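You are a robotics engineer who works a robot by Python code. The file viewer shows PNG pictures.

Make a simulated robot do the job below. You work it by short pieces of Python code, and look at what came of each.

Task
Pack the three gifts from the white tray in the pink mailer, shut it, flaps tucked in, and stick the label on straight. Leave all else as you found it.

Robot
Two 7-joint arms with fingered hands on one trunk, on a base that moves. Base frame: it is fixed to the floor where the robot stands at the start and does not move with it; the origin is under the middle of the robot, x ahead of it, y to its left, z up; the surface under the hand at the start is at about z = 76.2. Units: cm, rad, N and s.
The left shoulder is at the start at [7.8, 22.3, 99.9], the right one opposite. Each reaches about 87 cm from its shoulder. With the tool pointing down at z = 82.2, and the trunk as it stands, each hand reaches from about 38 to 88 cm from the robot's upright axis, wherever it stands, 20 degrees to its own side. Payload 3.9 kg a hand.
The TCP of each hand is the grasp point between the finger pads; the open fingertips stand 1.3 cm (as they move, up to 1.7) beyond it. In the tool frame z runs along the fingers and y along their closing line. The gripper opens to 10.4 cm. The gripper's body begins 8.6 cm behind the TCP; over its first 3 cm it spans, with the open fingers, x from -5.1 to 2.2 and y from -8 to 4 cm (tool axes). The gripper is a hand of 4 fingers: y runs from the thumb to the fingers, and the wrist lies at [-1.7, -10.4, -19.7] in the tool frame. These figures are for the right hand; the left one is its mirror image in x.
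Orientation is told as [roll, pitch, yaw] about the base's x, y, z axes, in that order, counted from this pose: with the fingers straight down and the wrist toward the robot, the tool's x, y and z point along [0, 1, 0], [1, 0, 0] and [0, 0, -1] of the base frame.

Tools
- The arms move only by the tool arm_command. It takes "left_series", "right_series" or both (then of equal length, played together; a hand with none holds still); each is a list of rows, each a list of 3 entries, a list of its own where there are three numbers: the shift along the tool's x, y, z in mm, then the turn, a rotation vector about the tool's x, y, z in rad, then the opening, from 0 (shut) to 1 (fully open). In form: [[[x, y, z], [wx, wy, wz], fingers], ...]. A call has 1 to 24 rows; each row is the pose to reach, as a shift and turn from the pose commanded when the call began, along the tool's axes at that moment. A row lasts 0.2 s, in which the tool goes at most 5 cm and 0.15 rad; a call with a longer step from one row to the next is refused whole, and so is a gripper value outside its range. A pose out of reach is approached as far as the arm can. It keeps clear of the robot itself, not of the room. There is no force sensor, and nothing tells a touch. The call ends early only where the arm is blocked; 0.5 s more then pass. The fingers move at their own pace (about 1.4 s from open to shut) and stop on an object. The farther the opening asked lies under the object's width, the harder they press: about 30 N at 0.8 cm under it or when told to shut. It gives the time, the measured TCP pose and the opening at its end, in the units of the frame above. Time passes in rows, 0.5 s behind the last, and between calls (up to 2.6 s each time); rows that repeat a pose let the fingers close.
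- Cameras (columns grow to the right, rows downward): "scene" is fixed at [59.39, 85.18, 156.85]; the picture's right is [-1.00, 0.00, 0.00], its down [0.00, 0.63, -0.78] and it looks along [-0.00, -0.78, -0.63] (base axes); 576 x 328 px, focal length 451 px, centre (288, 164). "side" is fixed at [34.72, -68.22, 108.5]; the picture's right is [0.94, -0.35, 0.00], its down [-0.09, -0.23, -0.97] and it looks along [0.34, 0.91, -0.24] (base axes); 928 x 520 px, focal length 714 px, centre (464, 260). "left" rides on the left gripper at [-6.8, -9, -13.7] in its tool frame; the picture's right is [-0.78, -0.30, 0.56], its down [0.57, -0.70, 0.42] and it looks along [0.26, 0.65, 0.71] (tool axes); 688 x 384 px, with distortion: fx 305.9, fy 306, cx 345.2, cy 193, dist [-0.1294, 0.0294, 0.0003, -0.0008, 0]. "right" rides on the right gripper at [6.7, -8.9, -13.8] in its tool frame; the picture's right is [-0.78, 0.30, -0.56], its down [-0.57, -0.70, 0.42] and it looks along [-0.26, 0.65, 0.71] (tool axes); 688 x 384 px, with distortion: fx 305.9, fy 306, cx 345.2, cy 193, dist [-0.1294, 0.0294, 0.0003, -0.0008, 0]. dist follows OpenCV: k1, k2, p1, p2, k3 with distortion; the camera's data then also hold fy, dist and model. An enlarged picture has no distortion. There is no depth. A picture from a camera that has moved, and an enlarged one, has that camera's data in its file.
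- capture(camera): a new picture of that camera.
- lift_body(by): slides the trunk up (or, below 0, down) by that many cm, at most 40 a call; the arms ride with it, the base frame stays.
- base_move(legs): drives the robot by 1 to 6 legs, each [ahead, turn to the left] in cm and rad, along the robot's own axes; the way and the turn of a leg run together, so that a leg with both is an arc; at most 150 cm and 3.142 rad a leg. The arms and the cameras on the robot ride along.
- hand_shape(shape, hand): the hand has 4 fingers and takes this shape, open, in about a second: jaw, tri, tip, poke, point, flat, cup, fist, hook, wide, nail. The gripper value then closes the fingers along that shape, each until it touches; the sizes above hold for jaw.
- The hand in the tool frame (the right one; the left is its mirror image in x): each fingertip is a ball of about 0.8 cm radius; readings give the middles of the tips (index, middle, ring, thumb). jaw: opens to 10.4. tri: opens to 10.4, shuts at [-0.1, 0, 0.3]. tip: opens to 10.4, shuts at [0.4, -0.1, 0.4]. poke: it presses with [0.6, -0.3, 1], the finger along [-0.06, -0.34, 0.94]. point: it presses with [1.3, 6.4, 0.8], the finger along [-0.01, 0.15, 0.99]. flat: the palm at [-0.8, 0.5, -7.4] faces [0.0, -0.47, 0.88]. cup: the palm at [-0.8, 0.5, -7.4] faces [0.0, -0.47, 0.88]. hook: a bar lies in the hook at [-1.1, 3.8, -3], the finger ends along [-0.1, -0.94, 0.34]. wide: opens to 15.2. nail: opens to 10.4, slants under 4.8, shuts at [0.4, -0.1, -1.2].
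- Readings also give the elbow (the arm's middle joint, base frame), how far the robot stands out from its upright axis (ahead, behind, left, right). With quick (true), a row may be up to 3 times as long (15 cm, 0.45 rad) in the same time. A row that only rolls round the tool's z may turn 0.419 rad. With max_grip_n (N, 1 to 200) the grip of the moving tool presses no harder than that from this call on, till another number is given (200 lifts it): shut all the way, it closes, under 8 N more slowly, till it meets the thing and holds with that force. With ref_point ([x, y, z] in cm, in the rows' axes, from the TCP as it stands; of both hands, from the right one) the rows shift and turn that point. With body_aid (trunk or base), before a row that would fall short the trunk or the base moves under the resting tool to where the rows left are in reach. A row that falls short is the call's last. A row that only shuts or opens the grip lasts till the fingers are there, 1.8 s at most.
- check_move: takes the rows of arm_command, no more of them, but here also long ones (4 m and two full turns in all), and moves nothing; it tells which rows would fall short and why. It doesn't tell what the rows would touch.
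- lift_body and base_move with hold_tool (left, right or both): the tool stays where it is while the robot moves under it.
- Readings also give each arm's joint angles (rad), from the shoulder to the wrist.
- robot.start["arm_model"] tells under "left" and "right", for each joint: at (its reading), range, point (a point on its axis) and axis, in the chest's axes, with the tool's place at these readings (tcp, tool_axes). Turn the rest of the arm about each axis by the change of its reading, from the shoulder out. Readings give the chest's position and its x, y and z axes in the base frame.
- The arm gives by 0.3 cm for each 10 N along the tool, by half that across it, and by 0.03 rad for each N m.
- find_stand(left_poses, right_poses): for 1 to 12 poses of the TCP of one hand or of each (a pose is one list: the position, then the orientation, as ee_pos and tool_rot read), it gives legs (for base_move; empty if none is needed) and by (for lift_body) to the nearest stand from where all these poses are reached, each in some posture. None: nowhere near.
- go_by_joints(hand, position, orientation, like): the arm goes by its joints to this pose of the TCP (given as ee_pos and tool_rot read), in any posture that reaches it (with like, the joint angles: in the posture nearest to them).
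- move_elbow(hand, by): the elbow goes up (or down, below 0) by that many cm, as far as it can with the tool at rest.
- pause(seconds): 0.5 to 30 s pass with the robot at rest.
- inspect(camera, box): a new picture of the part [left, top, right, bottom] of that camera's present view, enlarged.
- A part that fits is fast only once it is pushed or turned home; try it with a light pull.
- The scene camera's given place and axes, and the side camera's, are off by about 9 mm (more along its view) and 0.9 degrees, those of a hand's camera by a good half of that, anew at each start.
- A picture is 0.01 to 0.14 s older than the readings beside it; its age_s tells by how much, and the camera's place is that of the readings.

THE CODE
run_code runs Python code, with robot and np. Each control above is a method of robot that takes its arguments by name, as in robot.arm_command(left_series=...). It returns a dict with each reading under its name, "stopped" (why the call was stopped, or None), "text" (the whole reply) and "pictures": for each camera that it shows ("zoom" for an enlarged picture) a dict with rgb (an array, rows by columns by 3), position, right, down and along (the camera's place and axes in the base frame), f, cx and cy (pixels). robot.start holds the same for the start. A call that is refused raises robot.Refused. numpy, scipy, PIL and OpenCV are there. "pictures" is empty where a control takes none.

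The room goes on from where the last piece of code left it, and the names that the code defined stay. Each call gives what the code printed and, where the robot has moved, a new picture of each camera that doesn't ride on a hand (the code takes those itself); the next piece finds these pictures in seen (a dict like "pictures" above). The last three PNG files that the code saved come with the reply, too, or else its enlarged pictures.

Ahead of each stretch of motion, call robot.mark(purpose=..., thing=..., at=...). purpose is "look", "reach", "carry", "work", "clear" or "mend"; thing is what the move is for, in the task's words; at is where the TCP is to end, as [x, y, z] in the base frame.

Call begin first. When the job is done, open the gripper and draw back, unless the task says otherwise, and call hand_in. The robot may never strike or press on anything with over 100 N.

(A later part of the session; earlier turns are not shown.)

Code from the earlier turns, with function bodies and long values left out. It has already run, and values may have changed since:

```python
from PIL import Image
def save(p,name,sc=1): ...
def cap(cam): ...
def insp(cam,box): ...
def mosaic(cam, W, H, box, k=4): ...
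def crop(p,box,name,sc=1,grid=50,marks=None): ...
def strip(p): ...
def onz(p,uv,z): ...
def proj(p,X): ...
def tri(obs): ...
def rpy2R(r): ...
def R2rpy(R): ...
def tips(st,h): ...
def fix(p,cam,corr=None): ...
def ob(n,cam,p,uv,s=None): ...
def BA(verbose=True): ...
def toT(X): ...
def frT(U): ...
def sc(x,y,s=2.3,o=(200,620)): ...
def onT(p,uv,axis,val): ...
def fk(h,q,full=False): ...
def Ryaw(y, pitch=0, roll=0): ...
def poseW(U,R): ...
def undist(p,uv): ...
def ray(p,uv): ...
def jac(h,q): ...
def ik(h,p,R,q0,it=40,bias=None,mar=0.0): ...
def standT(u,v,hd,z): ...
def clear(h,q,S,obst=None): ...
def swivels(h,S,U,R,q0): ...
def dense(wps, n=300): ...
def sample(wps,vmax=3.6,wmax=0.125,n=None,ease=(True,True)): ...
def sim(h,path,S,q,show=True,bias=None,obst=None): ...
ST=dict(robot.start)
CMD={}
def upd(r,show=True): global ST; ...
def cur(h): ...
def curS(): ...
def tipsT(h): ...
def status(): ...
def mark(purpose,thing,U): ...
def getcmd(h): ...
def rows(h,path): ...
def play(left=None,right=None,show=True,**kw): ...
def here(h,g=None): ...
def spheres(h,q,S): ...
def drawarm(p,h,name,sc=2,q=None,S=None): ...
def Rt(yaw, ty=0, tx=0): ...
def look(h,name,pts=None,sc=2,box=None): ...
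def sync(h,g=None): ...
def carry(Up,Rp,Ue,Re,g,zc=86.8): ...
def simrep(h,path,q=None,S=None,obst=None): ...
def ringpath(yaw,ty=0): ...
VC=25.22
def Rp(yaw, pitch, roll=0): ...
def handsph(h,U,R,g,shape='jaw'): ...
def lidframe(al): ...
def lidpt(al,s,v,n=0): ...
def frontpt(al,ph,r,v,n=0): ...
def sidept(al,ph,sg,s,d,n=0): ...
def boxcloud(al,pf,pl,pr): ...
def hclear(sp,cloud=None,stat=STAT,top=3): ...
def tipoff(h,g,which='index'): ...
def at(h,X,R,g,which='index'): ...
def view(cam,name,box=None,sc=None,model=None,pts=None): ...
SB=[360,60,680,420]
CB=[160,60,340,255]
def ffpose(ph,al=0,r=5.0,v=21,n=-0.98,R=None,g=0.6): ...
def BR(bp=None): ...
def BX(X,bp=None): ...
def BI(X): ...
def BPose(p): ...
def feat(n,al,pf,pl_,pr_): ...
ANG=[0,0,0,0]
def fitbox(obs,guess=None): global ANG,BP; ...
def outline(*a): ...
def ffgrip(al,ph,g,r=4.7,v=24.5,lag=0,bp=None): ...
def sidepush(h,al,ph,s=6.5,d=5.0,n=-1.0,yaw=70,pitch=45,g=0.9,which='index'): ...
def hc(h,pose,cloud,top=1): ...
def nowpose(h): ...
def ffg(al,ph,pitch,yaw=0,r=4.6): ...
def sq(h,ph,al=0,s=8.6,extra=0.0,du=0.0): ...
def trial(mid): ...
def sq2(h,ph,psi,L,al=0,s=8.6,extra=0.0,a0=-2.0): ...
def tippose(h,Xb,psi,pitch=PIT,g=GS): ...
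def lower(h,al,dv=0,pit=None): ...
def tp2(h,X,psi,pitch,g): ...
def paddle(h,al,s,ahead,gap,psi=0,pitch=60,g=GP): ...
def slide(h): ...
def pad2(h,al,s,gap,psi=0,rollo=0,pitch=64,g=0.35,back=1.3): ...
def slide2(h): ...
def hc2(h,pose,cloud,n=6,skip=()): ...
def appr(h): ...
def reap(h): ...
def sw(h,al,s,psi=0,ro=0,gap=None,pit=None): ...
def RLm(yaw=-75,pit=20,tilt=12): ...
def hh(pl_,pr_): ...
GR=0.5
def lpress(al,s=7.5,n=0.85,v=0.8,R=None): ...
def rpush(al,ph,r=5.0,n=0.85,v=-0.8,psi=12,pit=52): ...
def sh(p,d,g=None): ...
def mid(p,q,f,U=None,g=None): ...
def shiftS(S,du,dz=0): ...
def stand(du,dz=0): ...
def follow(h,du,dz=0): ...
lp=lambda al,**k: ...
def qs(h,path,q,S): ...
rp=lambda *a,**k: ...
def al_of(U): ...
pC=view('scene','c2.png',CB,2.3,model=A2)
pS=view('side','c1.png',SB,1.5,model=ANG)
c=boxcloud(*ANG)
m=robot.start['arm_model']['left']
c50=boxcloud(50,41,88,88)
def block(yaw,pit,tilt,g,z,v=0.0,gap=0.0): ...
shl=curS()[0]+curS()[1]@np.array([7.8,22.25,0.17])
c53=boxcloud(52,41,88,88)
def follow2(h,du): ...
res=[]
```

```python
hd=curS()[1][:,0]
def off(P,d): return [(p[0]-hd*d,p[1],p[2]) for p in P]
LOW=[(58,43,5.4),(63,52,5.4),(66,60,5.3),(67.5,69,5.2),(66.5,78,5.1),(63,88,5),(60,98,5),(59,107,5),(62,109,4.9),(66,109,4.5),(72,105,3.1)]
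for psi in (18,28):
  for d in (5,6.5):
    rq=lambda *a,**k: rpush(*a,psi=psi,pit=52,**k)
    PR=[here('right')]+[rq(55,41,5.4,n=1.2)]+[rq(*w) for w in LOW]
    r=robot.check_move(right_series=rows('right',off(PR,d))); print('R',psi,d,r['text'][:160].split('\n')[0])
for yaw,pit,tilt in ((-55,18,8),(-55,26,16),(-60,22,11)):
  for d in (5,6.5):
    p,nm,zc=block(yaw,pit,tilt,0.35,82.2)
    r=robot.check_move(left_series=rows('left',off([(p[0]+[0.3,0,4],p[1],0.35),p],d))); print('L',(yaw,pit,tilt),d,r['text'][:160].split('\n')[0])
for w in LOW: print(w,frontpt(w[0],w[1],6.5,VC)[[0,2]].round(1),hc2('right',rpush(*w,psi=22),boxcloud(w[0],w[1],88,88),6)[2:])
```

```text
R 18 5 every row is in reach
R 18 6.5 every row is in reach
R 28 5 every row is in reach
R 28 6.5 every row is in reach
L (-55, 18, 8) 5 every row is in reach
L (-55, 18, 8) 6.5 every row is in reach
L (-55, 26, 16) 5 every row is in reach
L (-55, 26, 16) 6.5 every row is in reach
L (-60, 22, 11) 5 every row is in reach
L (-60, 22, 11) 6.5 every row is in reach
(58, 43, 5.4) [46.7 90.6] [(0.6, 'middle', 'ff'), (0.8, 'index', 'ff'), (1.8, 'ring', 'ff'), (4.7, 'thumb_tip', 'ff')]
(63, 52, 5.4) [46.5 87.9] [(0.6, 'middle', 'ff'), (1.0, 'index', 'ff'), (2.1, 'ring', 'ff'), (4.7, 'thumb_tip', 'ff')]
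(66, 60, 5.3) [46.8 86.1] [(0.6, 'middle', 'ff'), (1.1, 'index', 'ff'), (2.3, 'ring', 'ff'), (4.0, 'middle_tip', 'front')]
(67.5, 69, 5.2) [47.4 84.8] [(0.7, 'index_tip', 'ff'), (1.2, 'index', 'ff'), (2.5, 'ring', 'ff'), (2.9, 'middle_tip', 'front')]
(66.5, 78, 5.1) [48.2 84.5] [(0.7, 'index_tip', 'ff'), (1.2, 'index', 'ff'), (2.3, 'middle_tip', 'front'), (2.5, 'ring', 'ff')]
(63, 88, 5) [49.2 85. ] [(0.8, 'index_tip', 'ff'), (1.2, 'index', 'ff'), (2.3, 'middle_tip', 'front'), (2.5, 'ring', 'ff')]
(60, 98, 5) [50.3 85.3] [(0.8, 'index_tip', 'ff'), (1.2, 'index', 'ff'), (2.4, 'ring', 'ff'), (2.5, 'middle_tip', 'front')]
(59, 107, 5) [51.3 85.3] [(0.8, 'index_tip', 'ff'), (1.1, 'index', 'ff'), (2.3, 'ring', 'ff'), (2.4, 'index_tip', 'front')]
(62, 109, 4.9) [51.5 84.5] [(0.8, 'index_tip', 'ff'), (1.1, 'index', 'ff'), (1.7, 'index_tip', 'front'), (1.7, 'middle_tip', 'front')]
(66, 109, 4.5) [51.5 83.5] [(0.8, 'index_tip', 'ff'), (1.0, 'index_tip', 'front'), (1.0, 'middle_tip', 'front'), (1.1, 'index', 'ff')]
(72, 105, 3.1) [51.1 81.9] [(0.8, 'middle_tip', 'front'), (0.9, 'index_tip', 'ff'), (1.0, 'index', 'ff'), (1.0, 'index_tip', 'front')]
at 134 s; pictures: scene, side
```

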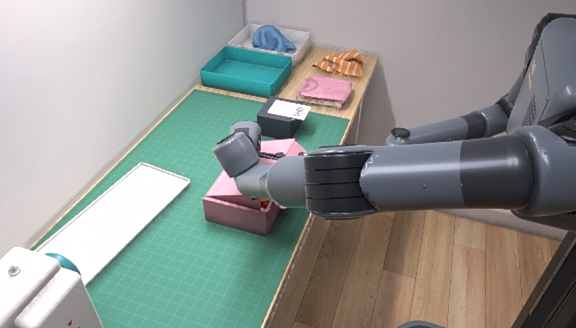

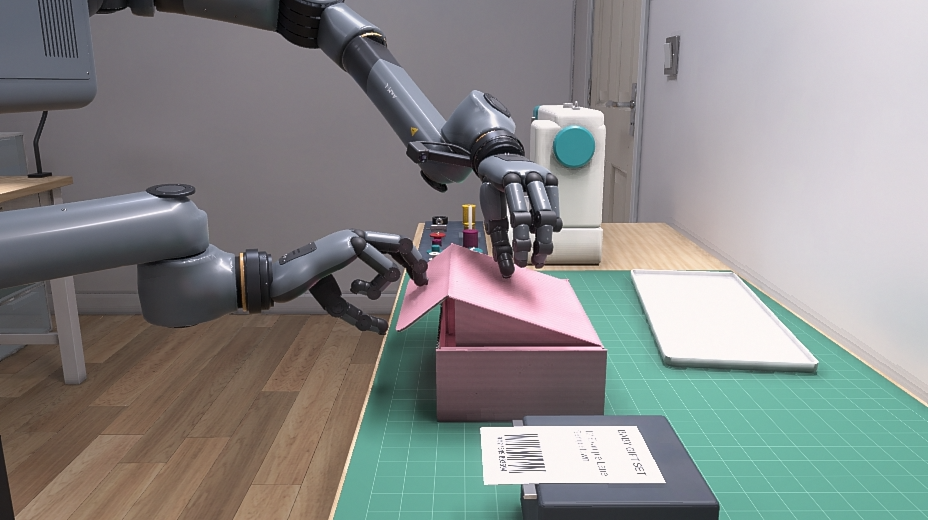

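```python
pb,nm,zc=block(-57,21,11,0.35,82.2,v=-0.8,gap=-0.1)
mark('mend','pink mailer (hand behind it as a stop)',pb[0])
gr=here('right')[2]
r=robot.base_move(legs=[[6,0]],hold_tool='right'); upd(r); CMD.clear(); sync('left',0.35); sync('right',gr); status()
hl,hr=here('left'),here('right')
WL=[hl,mid(hl,pb,0.75,BI(pb[0])+[0.7,0,4.0]),sh(pb,(1.0,0,0.8)),sh(pb,(0.6,0,0)),pb]
L=sample(WL,vmax=2.2,wmax=0.09); n=len(L)
WR=[hr,rp(66,50,4.2),rp(60,45,5.0),rp(55,42,5.4)]
R_=[hr]*2+list(sample(WR,n=n-2))
print(n,[hc2('left',a,boxcloud(71 if i<2 else 55,41,88,88),1)[0] for i,a in enumerate(L)])
r=robot.check_move(left_series=rows('left',L),right_series=rows('right',R_)); print(r['text'][:150])
if r['text'].startswith('every'):
    play(left=L,right=R_)
    A2=[55,42,88,88]
    pS=view('side','c1.png',SB,1.5,model=A2)
    pC=view('scene','c2.png',CB,2.3,model=A2)
```

```text
t 136.2 stopped None base [ 1.85 28.98] -1.8 chest z 121.65
  left [67.39 21.05 89.52] rpy [ -5.21 -24.92 -67.22] open 3.53 el [ 39.44  57.79 118.7 ] q [ 1.37  0.62 -1.91  1.2   0.54  0.4   1.08]
  right [48.37 22.14 85.02] rpy [  0.11 -51.91  16.61] open 5.16 el [ 2.32 -8.56 97.34] q [-0.26  0.62 -0.67  2.19  1.94  0.46 -1.64]
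t 136.2 stopped None base [ 1.85 28.98] -1.8 chest z 121.65
  left [67.39 21.05 89.52] rpy [ -5.21 -24.92 -67.22] open 3.53 el [ 39.44  57.79 118.7 ] q [ 1.37  0.62 -1.91  1.2   0.54  0.4   1.08]
  right [48.37 22.14 85.02] rpy [  0.11 -51.91  16.61] open 5.16 el [ 2.32 -8.56 97.34] q [-0.26  0.62 -0.67  2.19  1.94  0.46 -1.64]
8 [(2.8, 'thumb_tip', 'lid'), (3.1, 'thumb_tip', 'lid'), (2.8, 'thumb_tip', 'lid'), (2.7, 'thumb_tip', 'back'), (1.8, 'thumb_tip', 'back'), (1.0, 'thumb', 'back'), (0.3, 'thumb', 'back'), (-0.1, 'thumb', 'back')]
every row is in reach
left fingertips at the last pose, as now bent (base frame): [[73.9, -10.2, 83.6], [75.8, -9.7, 83.2], [77.3, -4.6, 87.6], [73.4,
left err [ 0.   -0.08  0.03] 0.006
right err [ 0.23  0.11 -0.14] 0.005
t 138.1 stopped None base [ 1.85 28.99] -1.8 chest z 121.59
  left [72.   18.76 83.09] rpy [ -9.68 -14.78 -53.92] open 3.51 el [ 39.33  47.53 114.26] q [ 1.36  0.21 -2.25  0.61  0.65  0.48  1.49]
  right [48.52 22.33 90.15] rpy [ -0.06 -51.85  17.58] open 5.19 el [  4.86 -11.91  99.35] q [-0.18  0.75 -0.65  2.33  2.22  0.54 -1.8 ]
at 138 s; pictures: scene, side, c1.png, c2.png
```

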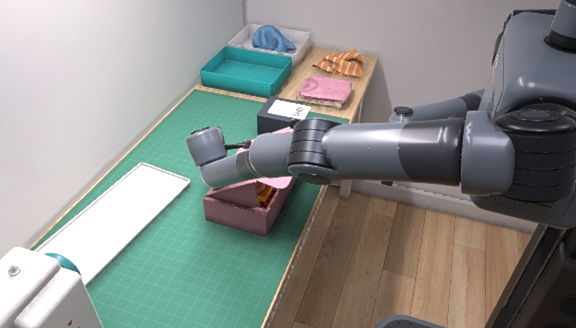

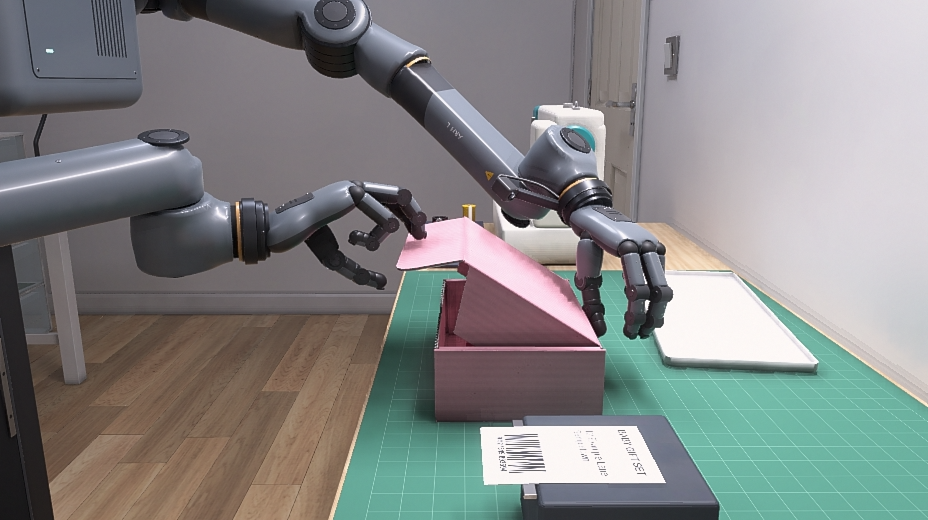

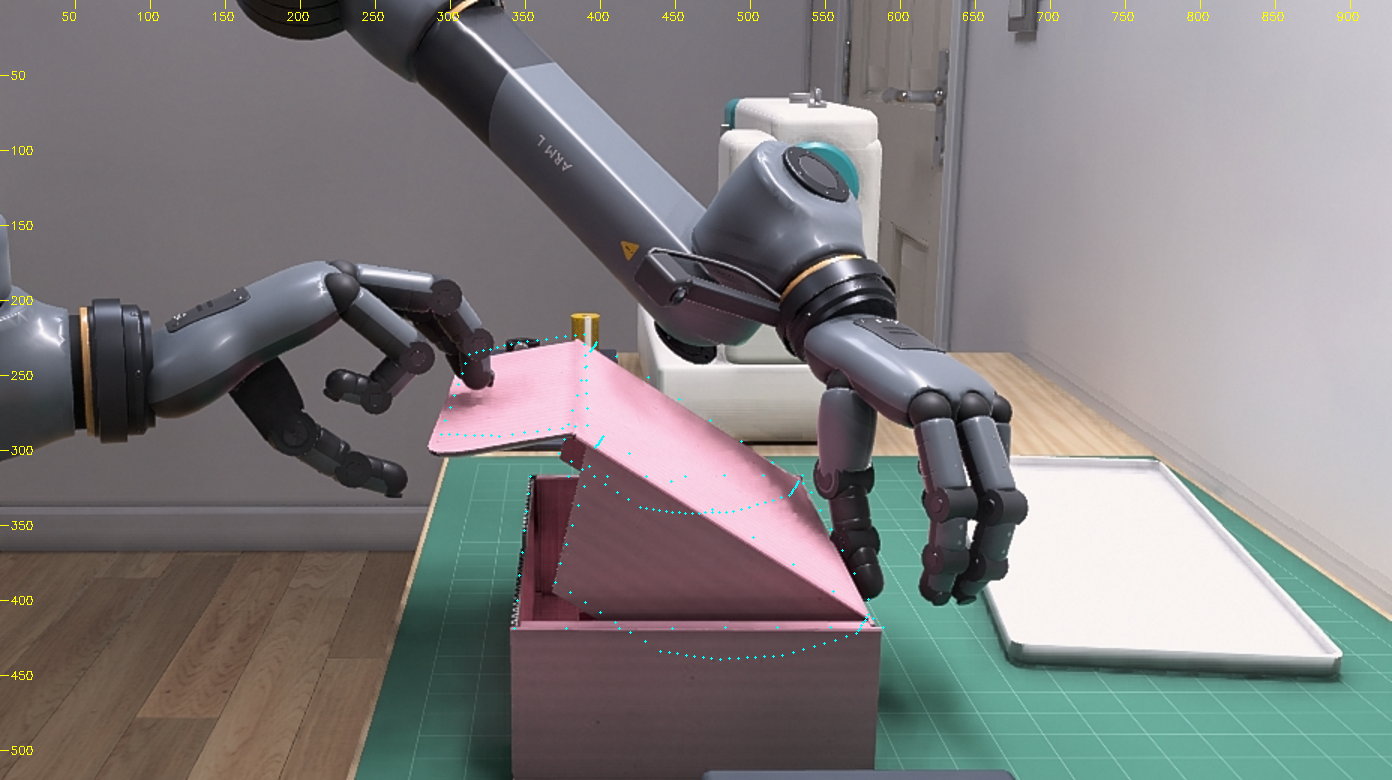

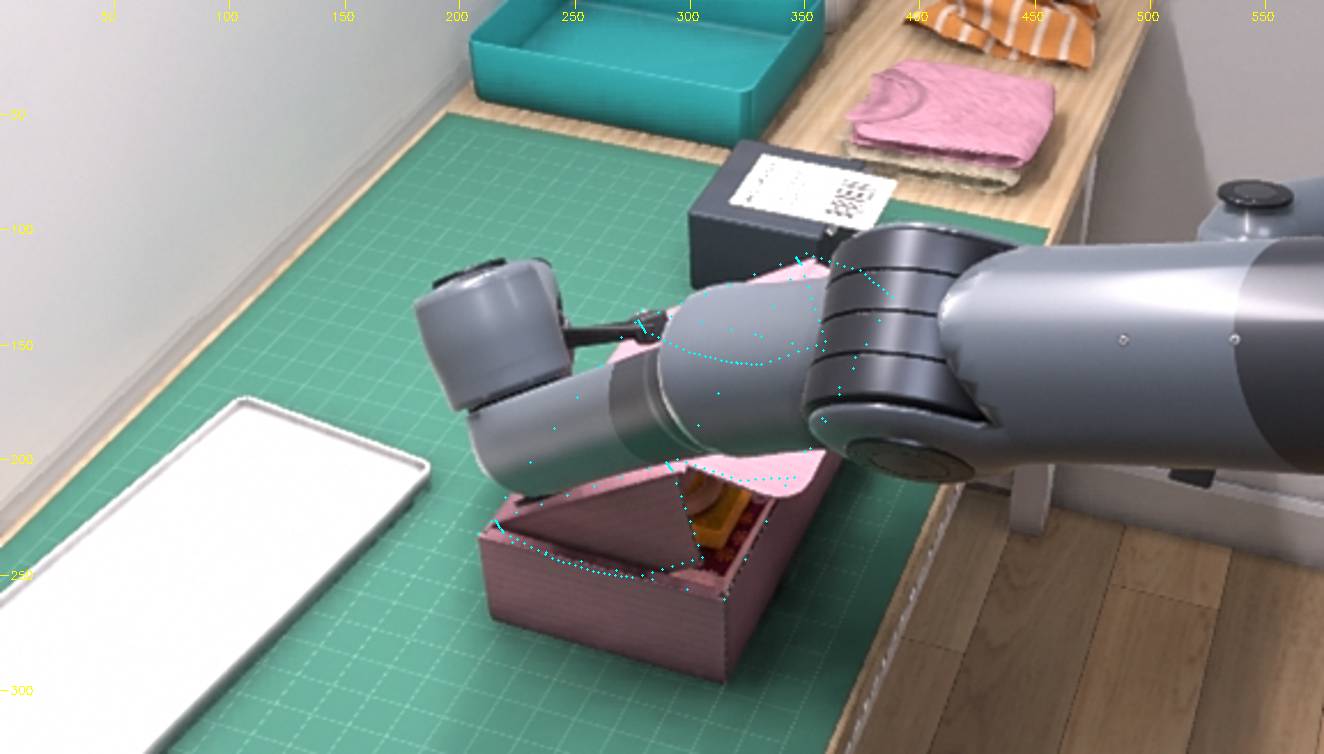

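```python
fitbox([(pS,1.5,dict(FRt=(511,627),BRt=(882,628),lidR=(576,434),lidL=(578,340))),(pC,2.3,dict(BLt=(479,535),BLb=(492,619),FLb=(725,682),FLt=(724,594),lidL=(687,464),lidR=(812,260)))],guess=None)
ANG[1]=42; ANG[2]=ANG[3]=88
pS=view('side','c1.png',SB,1.5,model=ANG)
c=boxcloud(*ANG)
def flapcoord(X,al,ph):
    o=frontpt(al,ph,0,X[1]); er=frontpt(al,ph,1,X[1])-o; en=frontpt(al,ph,0,X[1],-1)-o
    return round(float((X-o)@er),2),round(float((X-o)@en),2)
for h in ('left','right'):
    U,R=cur(h); print(h,[np.round(BI(t),1).tolist() for t in tipsT(h)],hc2(h,(U,R,here(h)[2]),c,4))
print(flapcoord(BI(tipsT('right')[1]),ANG[0],ANG[1]))
view('left','l.png',None,1.8,model=ANG)
```

```text
BP [ 2.83 -2.59 -0.34] ANG [56.92 52.   88.   88.  ] res [ 0.04  0.08 -0.02 -0.01  0.12  0.11  0.04  0.09  0.07 -0.09  0.06 -0.12  0.14  0.05  0.06  0.29 -0.25  0.18  0.07 -0.15]
left [[70.0, 18.7, 83.6], [71.5, 19.9, 83.2], [71.2, 25.2, 87.5], [67.7, 23.4, 82.1]] [(-0.0, 'thumb', 'back'), (0.1, 'thumb', 'lid'), (0.6, 'thumb_tip', 'back'), (1.3, 'thumb_tip', 'lid')]
right [[47.7, 26.6, 92.5], [48.2, 24.6, 92.5], [42.2, 20.6, 92.9], [43.9, 24.2, 87.3]] [(0.4, 'middle_tip', 'ff'), (0.6, 'index_tip', 'ff'), (1.0, 'middle', 'ff'), (1.1, 'index', 'ff')]
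(4.86, 1.21)
at 138 s; pictures: c1.png, l.png
```

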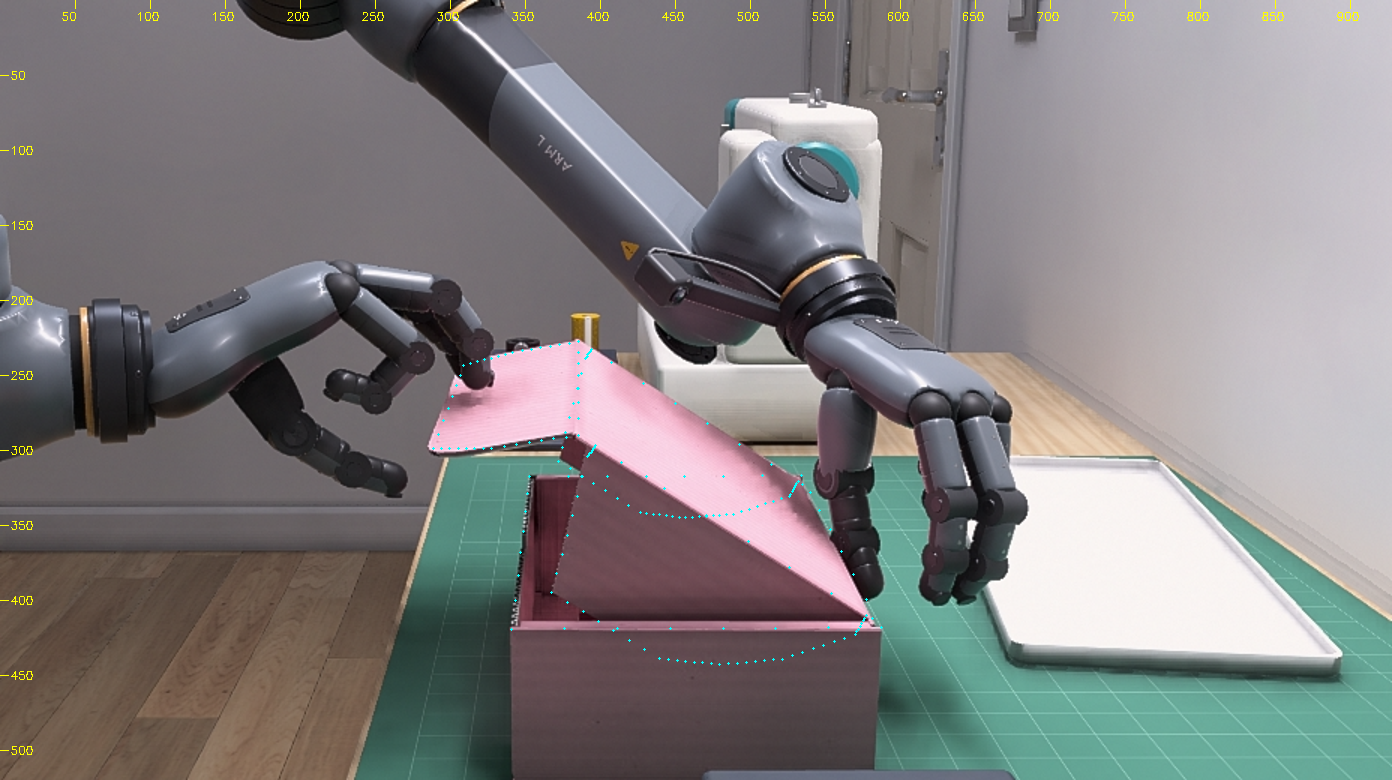

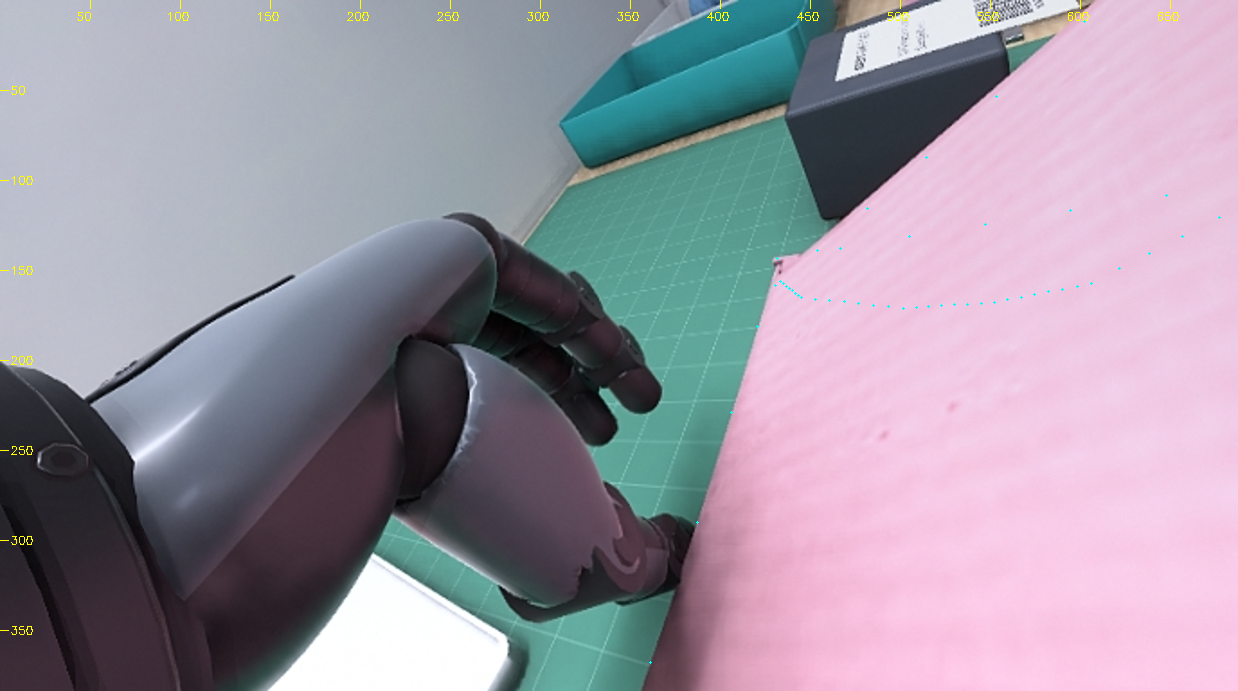

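```python
def rr(al,ph,du=0,r0=5.6,dr=0,n=0.85):
    th=al+ph-90
    return sh(rp(al,ph,r0-0.8*np.radians(th-9)+dr,n=n),(du,0,0))
W=[here('right'),rr(57,42,n=1.0),rr(60,46),rr(63,52,0.05),rr(65.5,60,0.1),rr(66.5,69,0.15),rr(65.5,78,0.2),rr(64.5,82,0.2)]
R_=sample(W,vmax=1.3); print(len(R_))
mark('work','front flap of the pink mailer',R_[-1][0])
play(right=R_)
A2=[64.5,82,88,88]
print(ST['left_fingertips'],ST['right_fingertips'])
pS=view('side','c1.png',SB,1.5,model=A2)
pC=view('scene','c2.png',CB,2.3,model=A2)
```

```text
9
right err [-0.05  0.17  0.1 ] 0.003
t 140.4 stopped None base [ 1.84 28.99] -1.8 chest z 121.63
  left [72.22 19.08 83.1 ] rpy [ -9.68 -14.95 -54.1 ] open 3.51 el [ 38.75  47.32 114.39] q [ 1.36  0.21 -2.25  0.61  0.65  0.49  1.49]
  right [49.11 22.37 84.34] rpy [  0.   -52.02  17.47] open 5.02 el [ 2.91 -8.38 97.08] q [-0.23  0.61 -0.67  2.15  1.91  0.43 -1.6 ]
[[-0.94, 2.65, 0.38], [1.05, 2.58, 0.44], [3.0, -0.72, -5.33], [0.12, -2.58, 0.25]] [[1.04, 3.35, 0.48], [-1.11, 3.13, 0.42], [-2.95, -0.69, -5.38], [-0.04, -3.41, 0.27]]
at 141 s; pictures: scene, side, c1.png, c2.png
```

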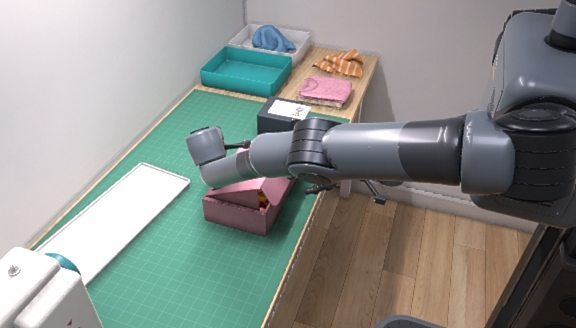

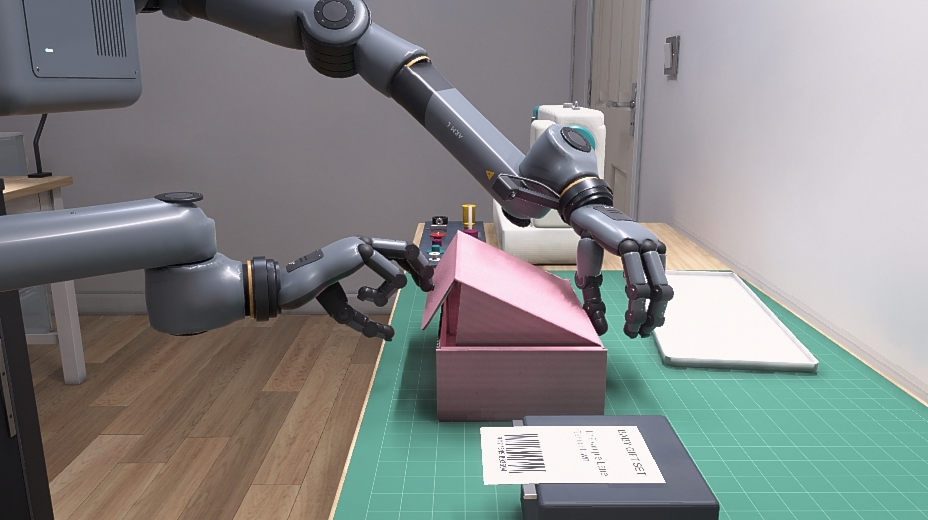

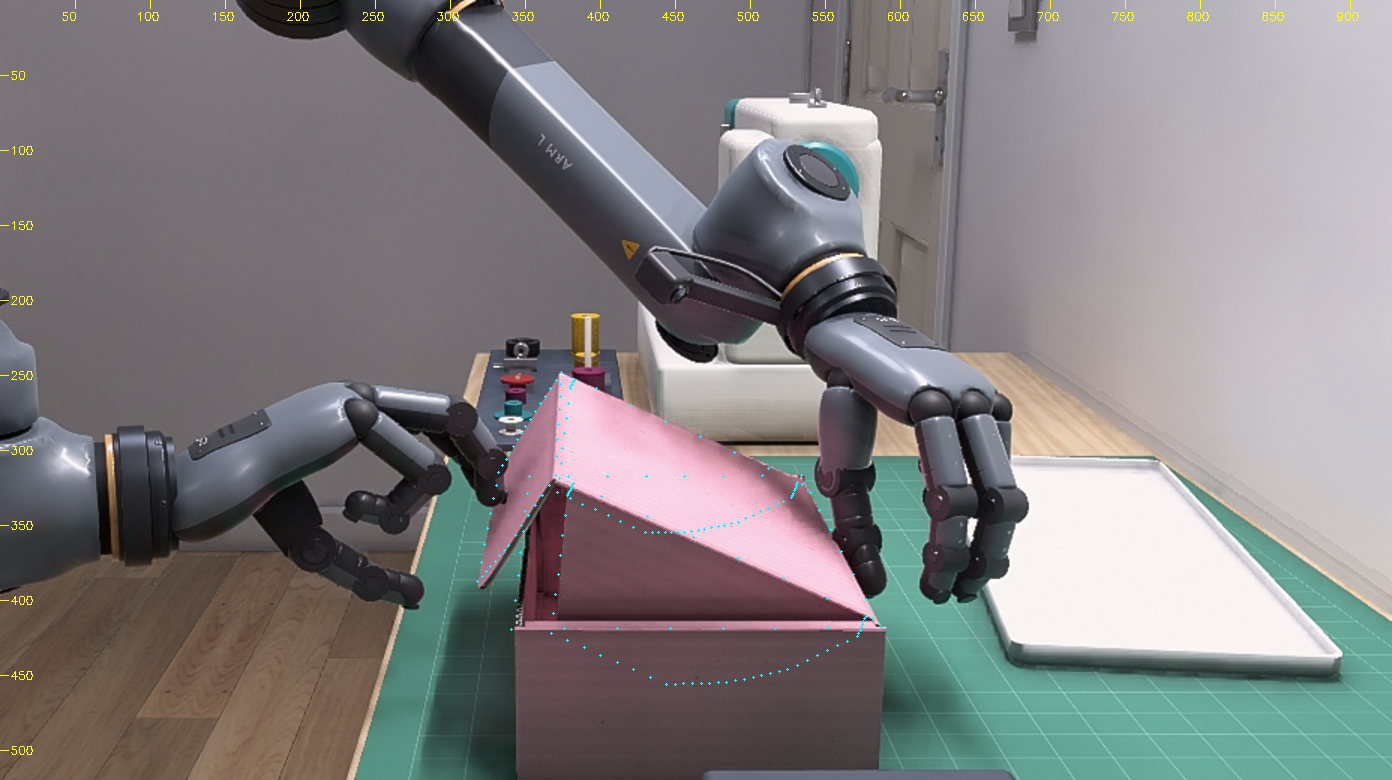

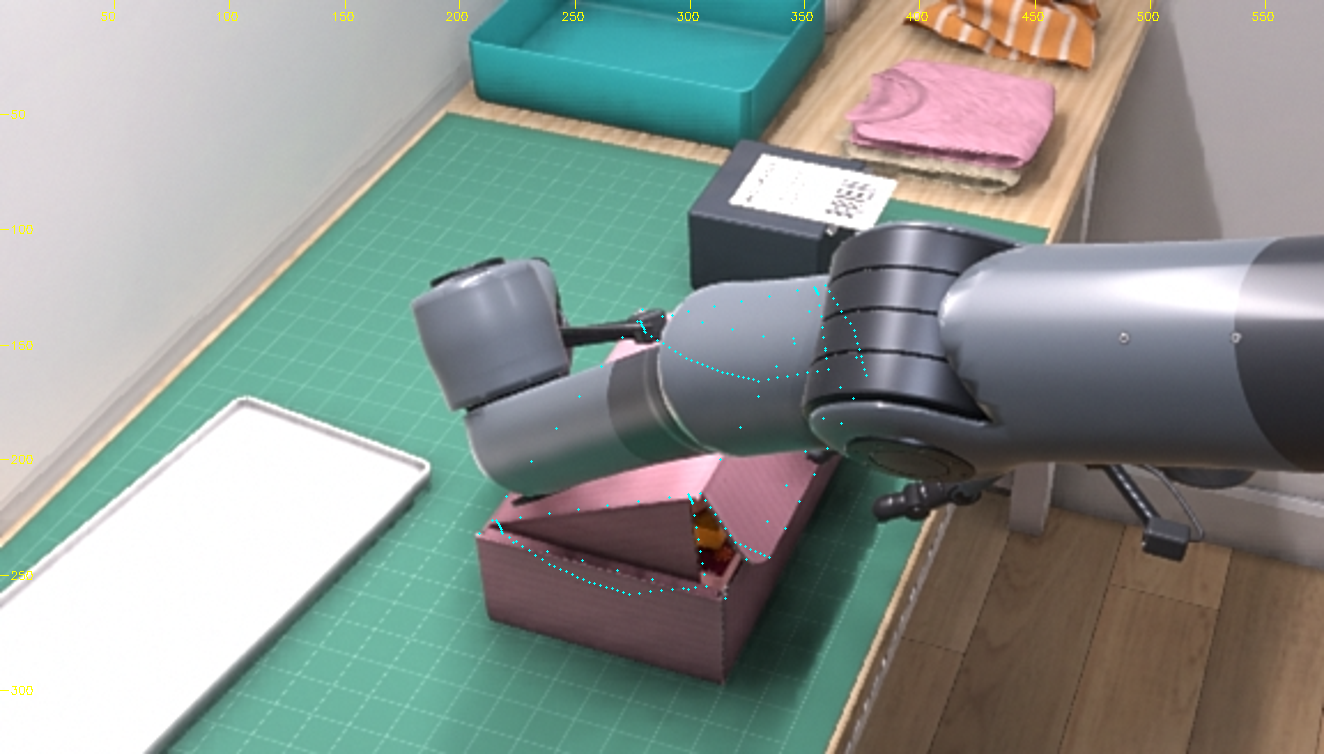

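```python
W=[here('right'),rr(62.5,89,0.3),rr(60.5,98,0.35),rr(60,104,0.4),rr(61,108,0.4)]
R_=sample(W,vmax=0.9); print(len(R_))
mark('work','front flap of the pink mailer',R_[-1][0])
play(right=R_)
A2=[61,108,88,88]
print(ST['left_fingertips'],ST['right_fingertips'])
pS=view('side','c1.png',SB,1.5,model=A2)
pC=view('scene','c2.png',CB,2.3,model=A2)
p=fix(insp('side',[390,220,520,370]),'side'); Image.fromarray(p['rgb']).save('z.png')
```

```text
5
right err [0.03 0.19 0.04] 0.004
t 142.5 stopped None base [ 1.84 28.99] -1.8 chest z 121.55
  left [72.06 18.9  83.3 ] rpy [ -9.68 -14.95 -54.27] open 3.55 el [ 38.75  47.32 114.39] q [ 1.36  0.21 -2.25  0.61  0.65  0.49  1.49]
  right [51.54 22.38 84.4 ] rpy [ -0.06 -52.25  17.7 ] open 5.29 el [ 4.72 -7.77 96.61] q [-0.17  0.59 -0.65  2.1   1.99  0.41 -1.64]
[[-0.94, 2.65, 0.38], [1.05, 2.58, 0.44], [3.0, -0.72, -5.33], [0.01, -2.67, 0.26]] [[1.04, 3.35, 0.48], [-1.11, 3.6, 0.41], [-2.95, -0.69, -5.38], [-0.04, -3.41, 0.27]]
at 142 s; pictures: scene, side, c1.png, c2.png, z.png
```

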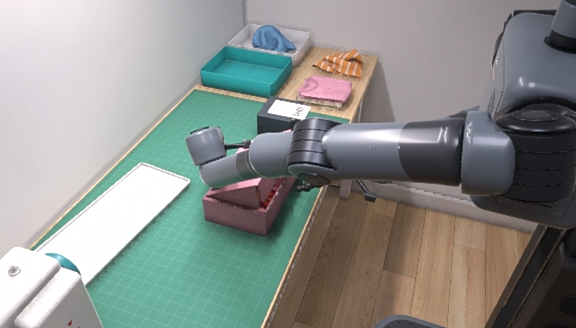

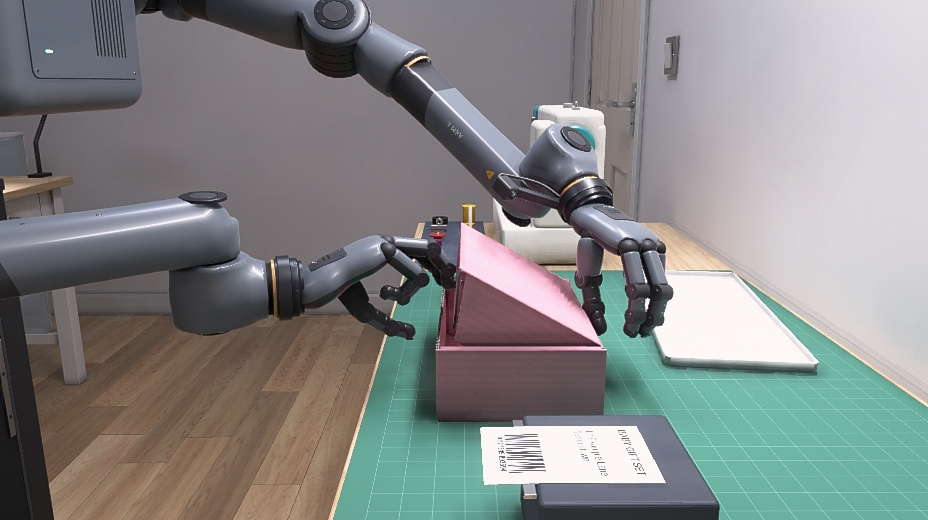

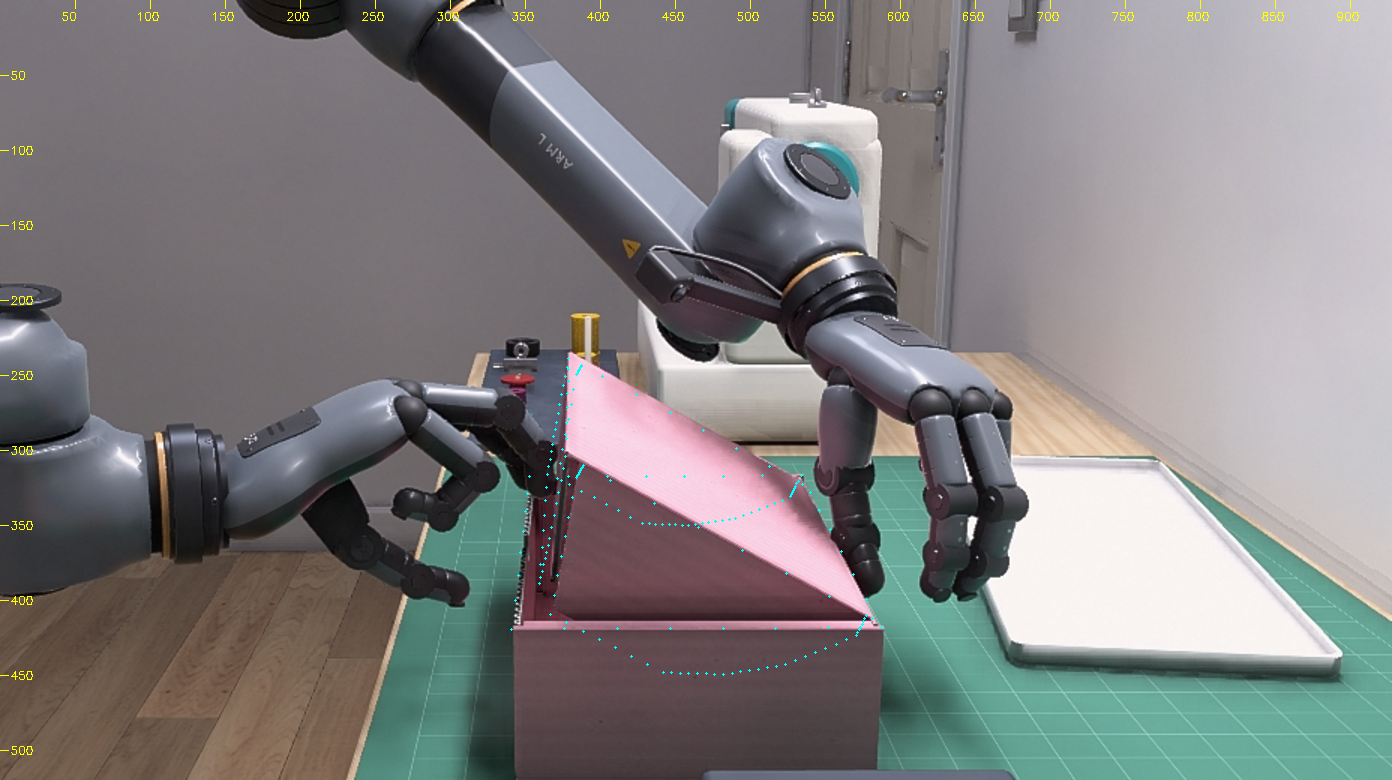

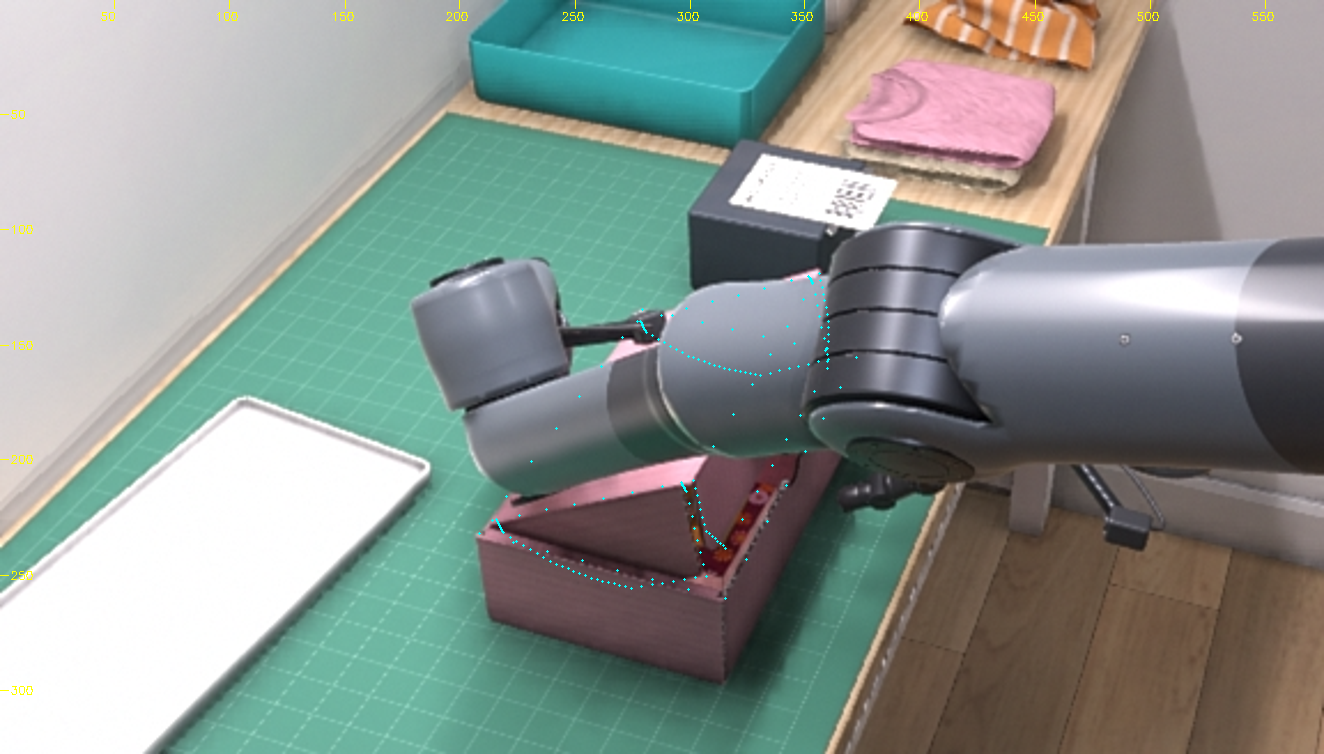

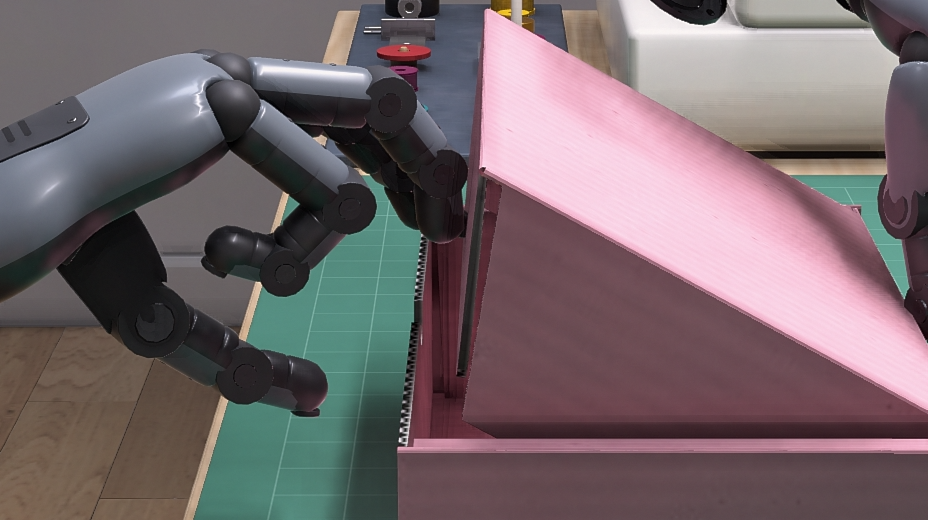

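```python
X0=BI(tipsT('right')[1]); print(X0, flapcoord(X0,60,113))
W=[here('right'),rr(63.5,108,0.3),rr(66,107.5,0.2),rr(68.5,106.5,0.15)]
for w in W: print(BI(w[0]+w[1]@tipoff('right',GR,'middle')).round(2))
R_=sample(W,vmax=0.7); print(len(R_))
play(right=R_)
A2=[68,108,88,88]
print(ST['left_fingertips'],ST['right_fingertips'])
pS=view('side','c1.png',SB,1.5,model=A2)
p=fix(insp('side',[390,230,520,380]),'side'); Image.fromarray(p['rgb']).save('z.png')
view('right','r.png',None,1.8,model=A2)
```

```text
[51.46 24.64 87.  ] (4.51, 0.77)
[51.32 24.42 86.76]
[51.1  24.42 86.13]
[50.88 24.42 85.5 ]
[50.68 24.42 84.86]
5
right err [0.08 0.06 0.02] 0.003
t 144.0 stopped None base [ 1.85 28.99] -1.8 chest z 121.55
  left [72.04 18.86 83.3 ] rpy [ -9.68 -14.95 -54.27] open 3.58 el [ 38.75  47.32 114.39] q [ 1.37  0.21 -2.25  0.61  0.65  0.49  1.49]
  right [50.96 22.25 82.48] rpy [ -0.06 -52.08  17.58] open 5.24 el [ 3.98 -6.74 96.28] q [-0.21  0.55 -0.66  2.06  1.84  0.39 -1.54]
[[-0.94, 2.65, 0.38], [1.05, 2.58, 0.44], [3.0, -0.72, -5.33], [0.01, -2.67, 0.26]] [[1.04, 3.35, 0.48], [-1.08, 3.31, 0.45], [-2.95, -0.69, -5.38], [-0.04, -3.41, 0.27]]
at 144 s; pictures: scene, side, c1.png, z.png, r.png
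```

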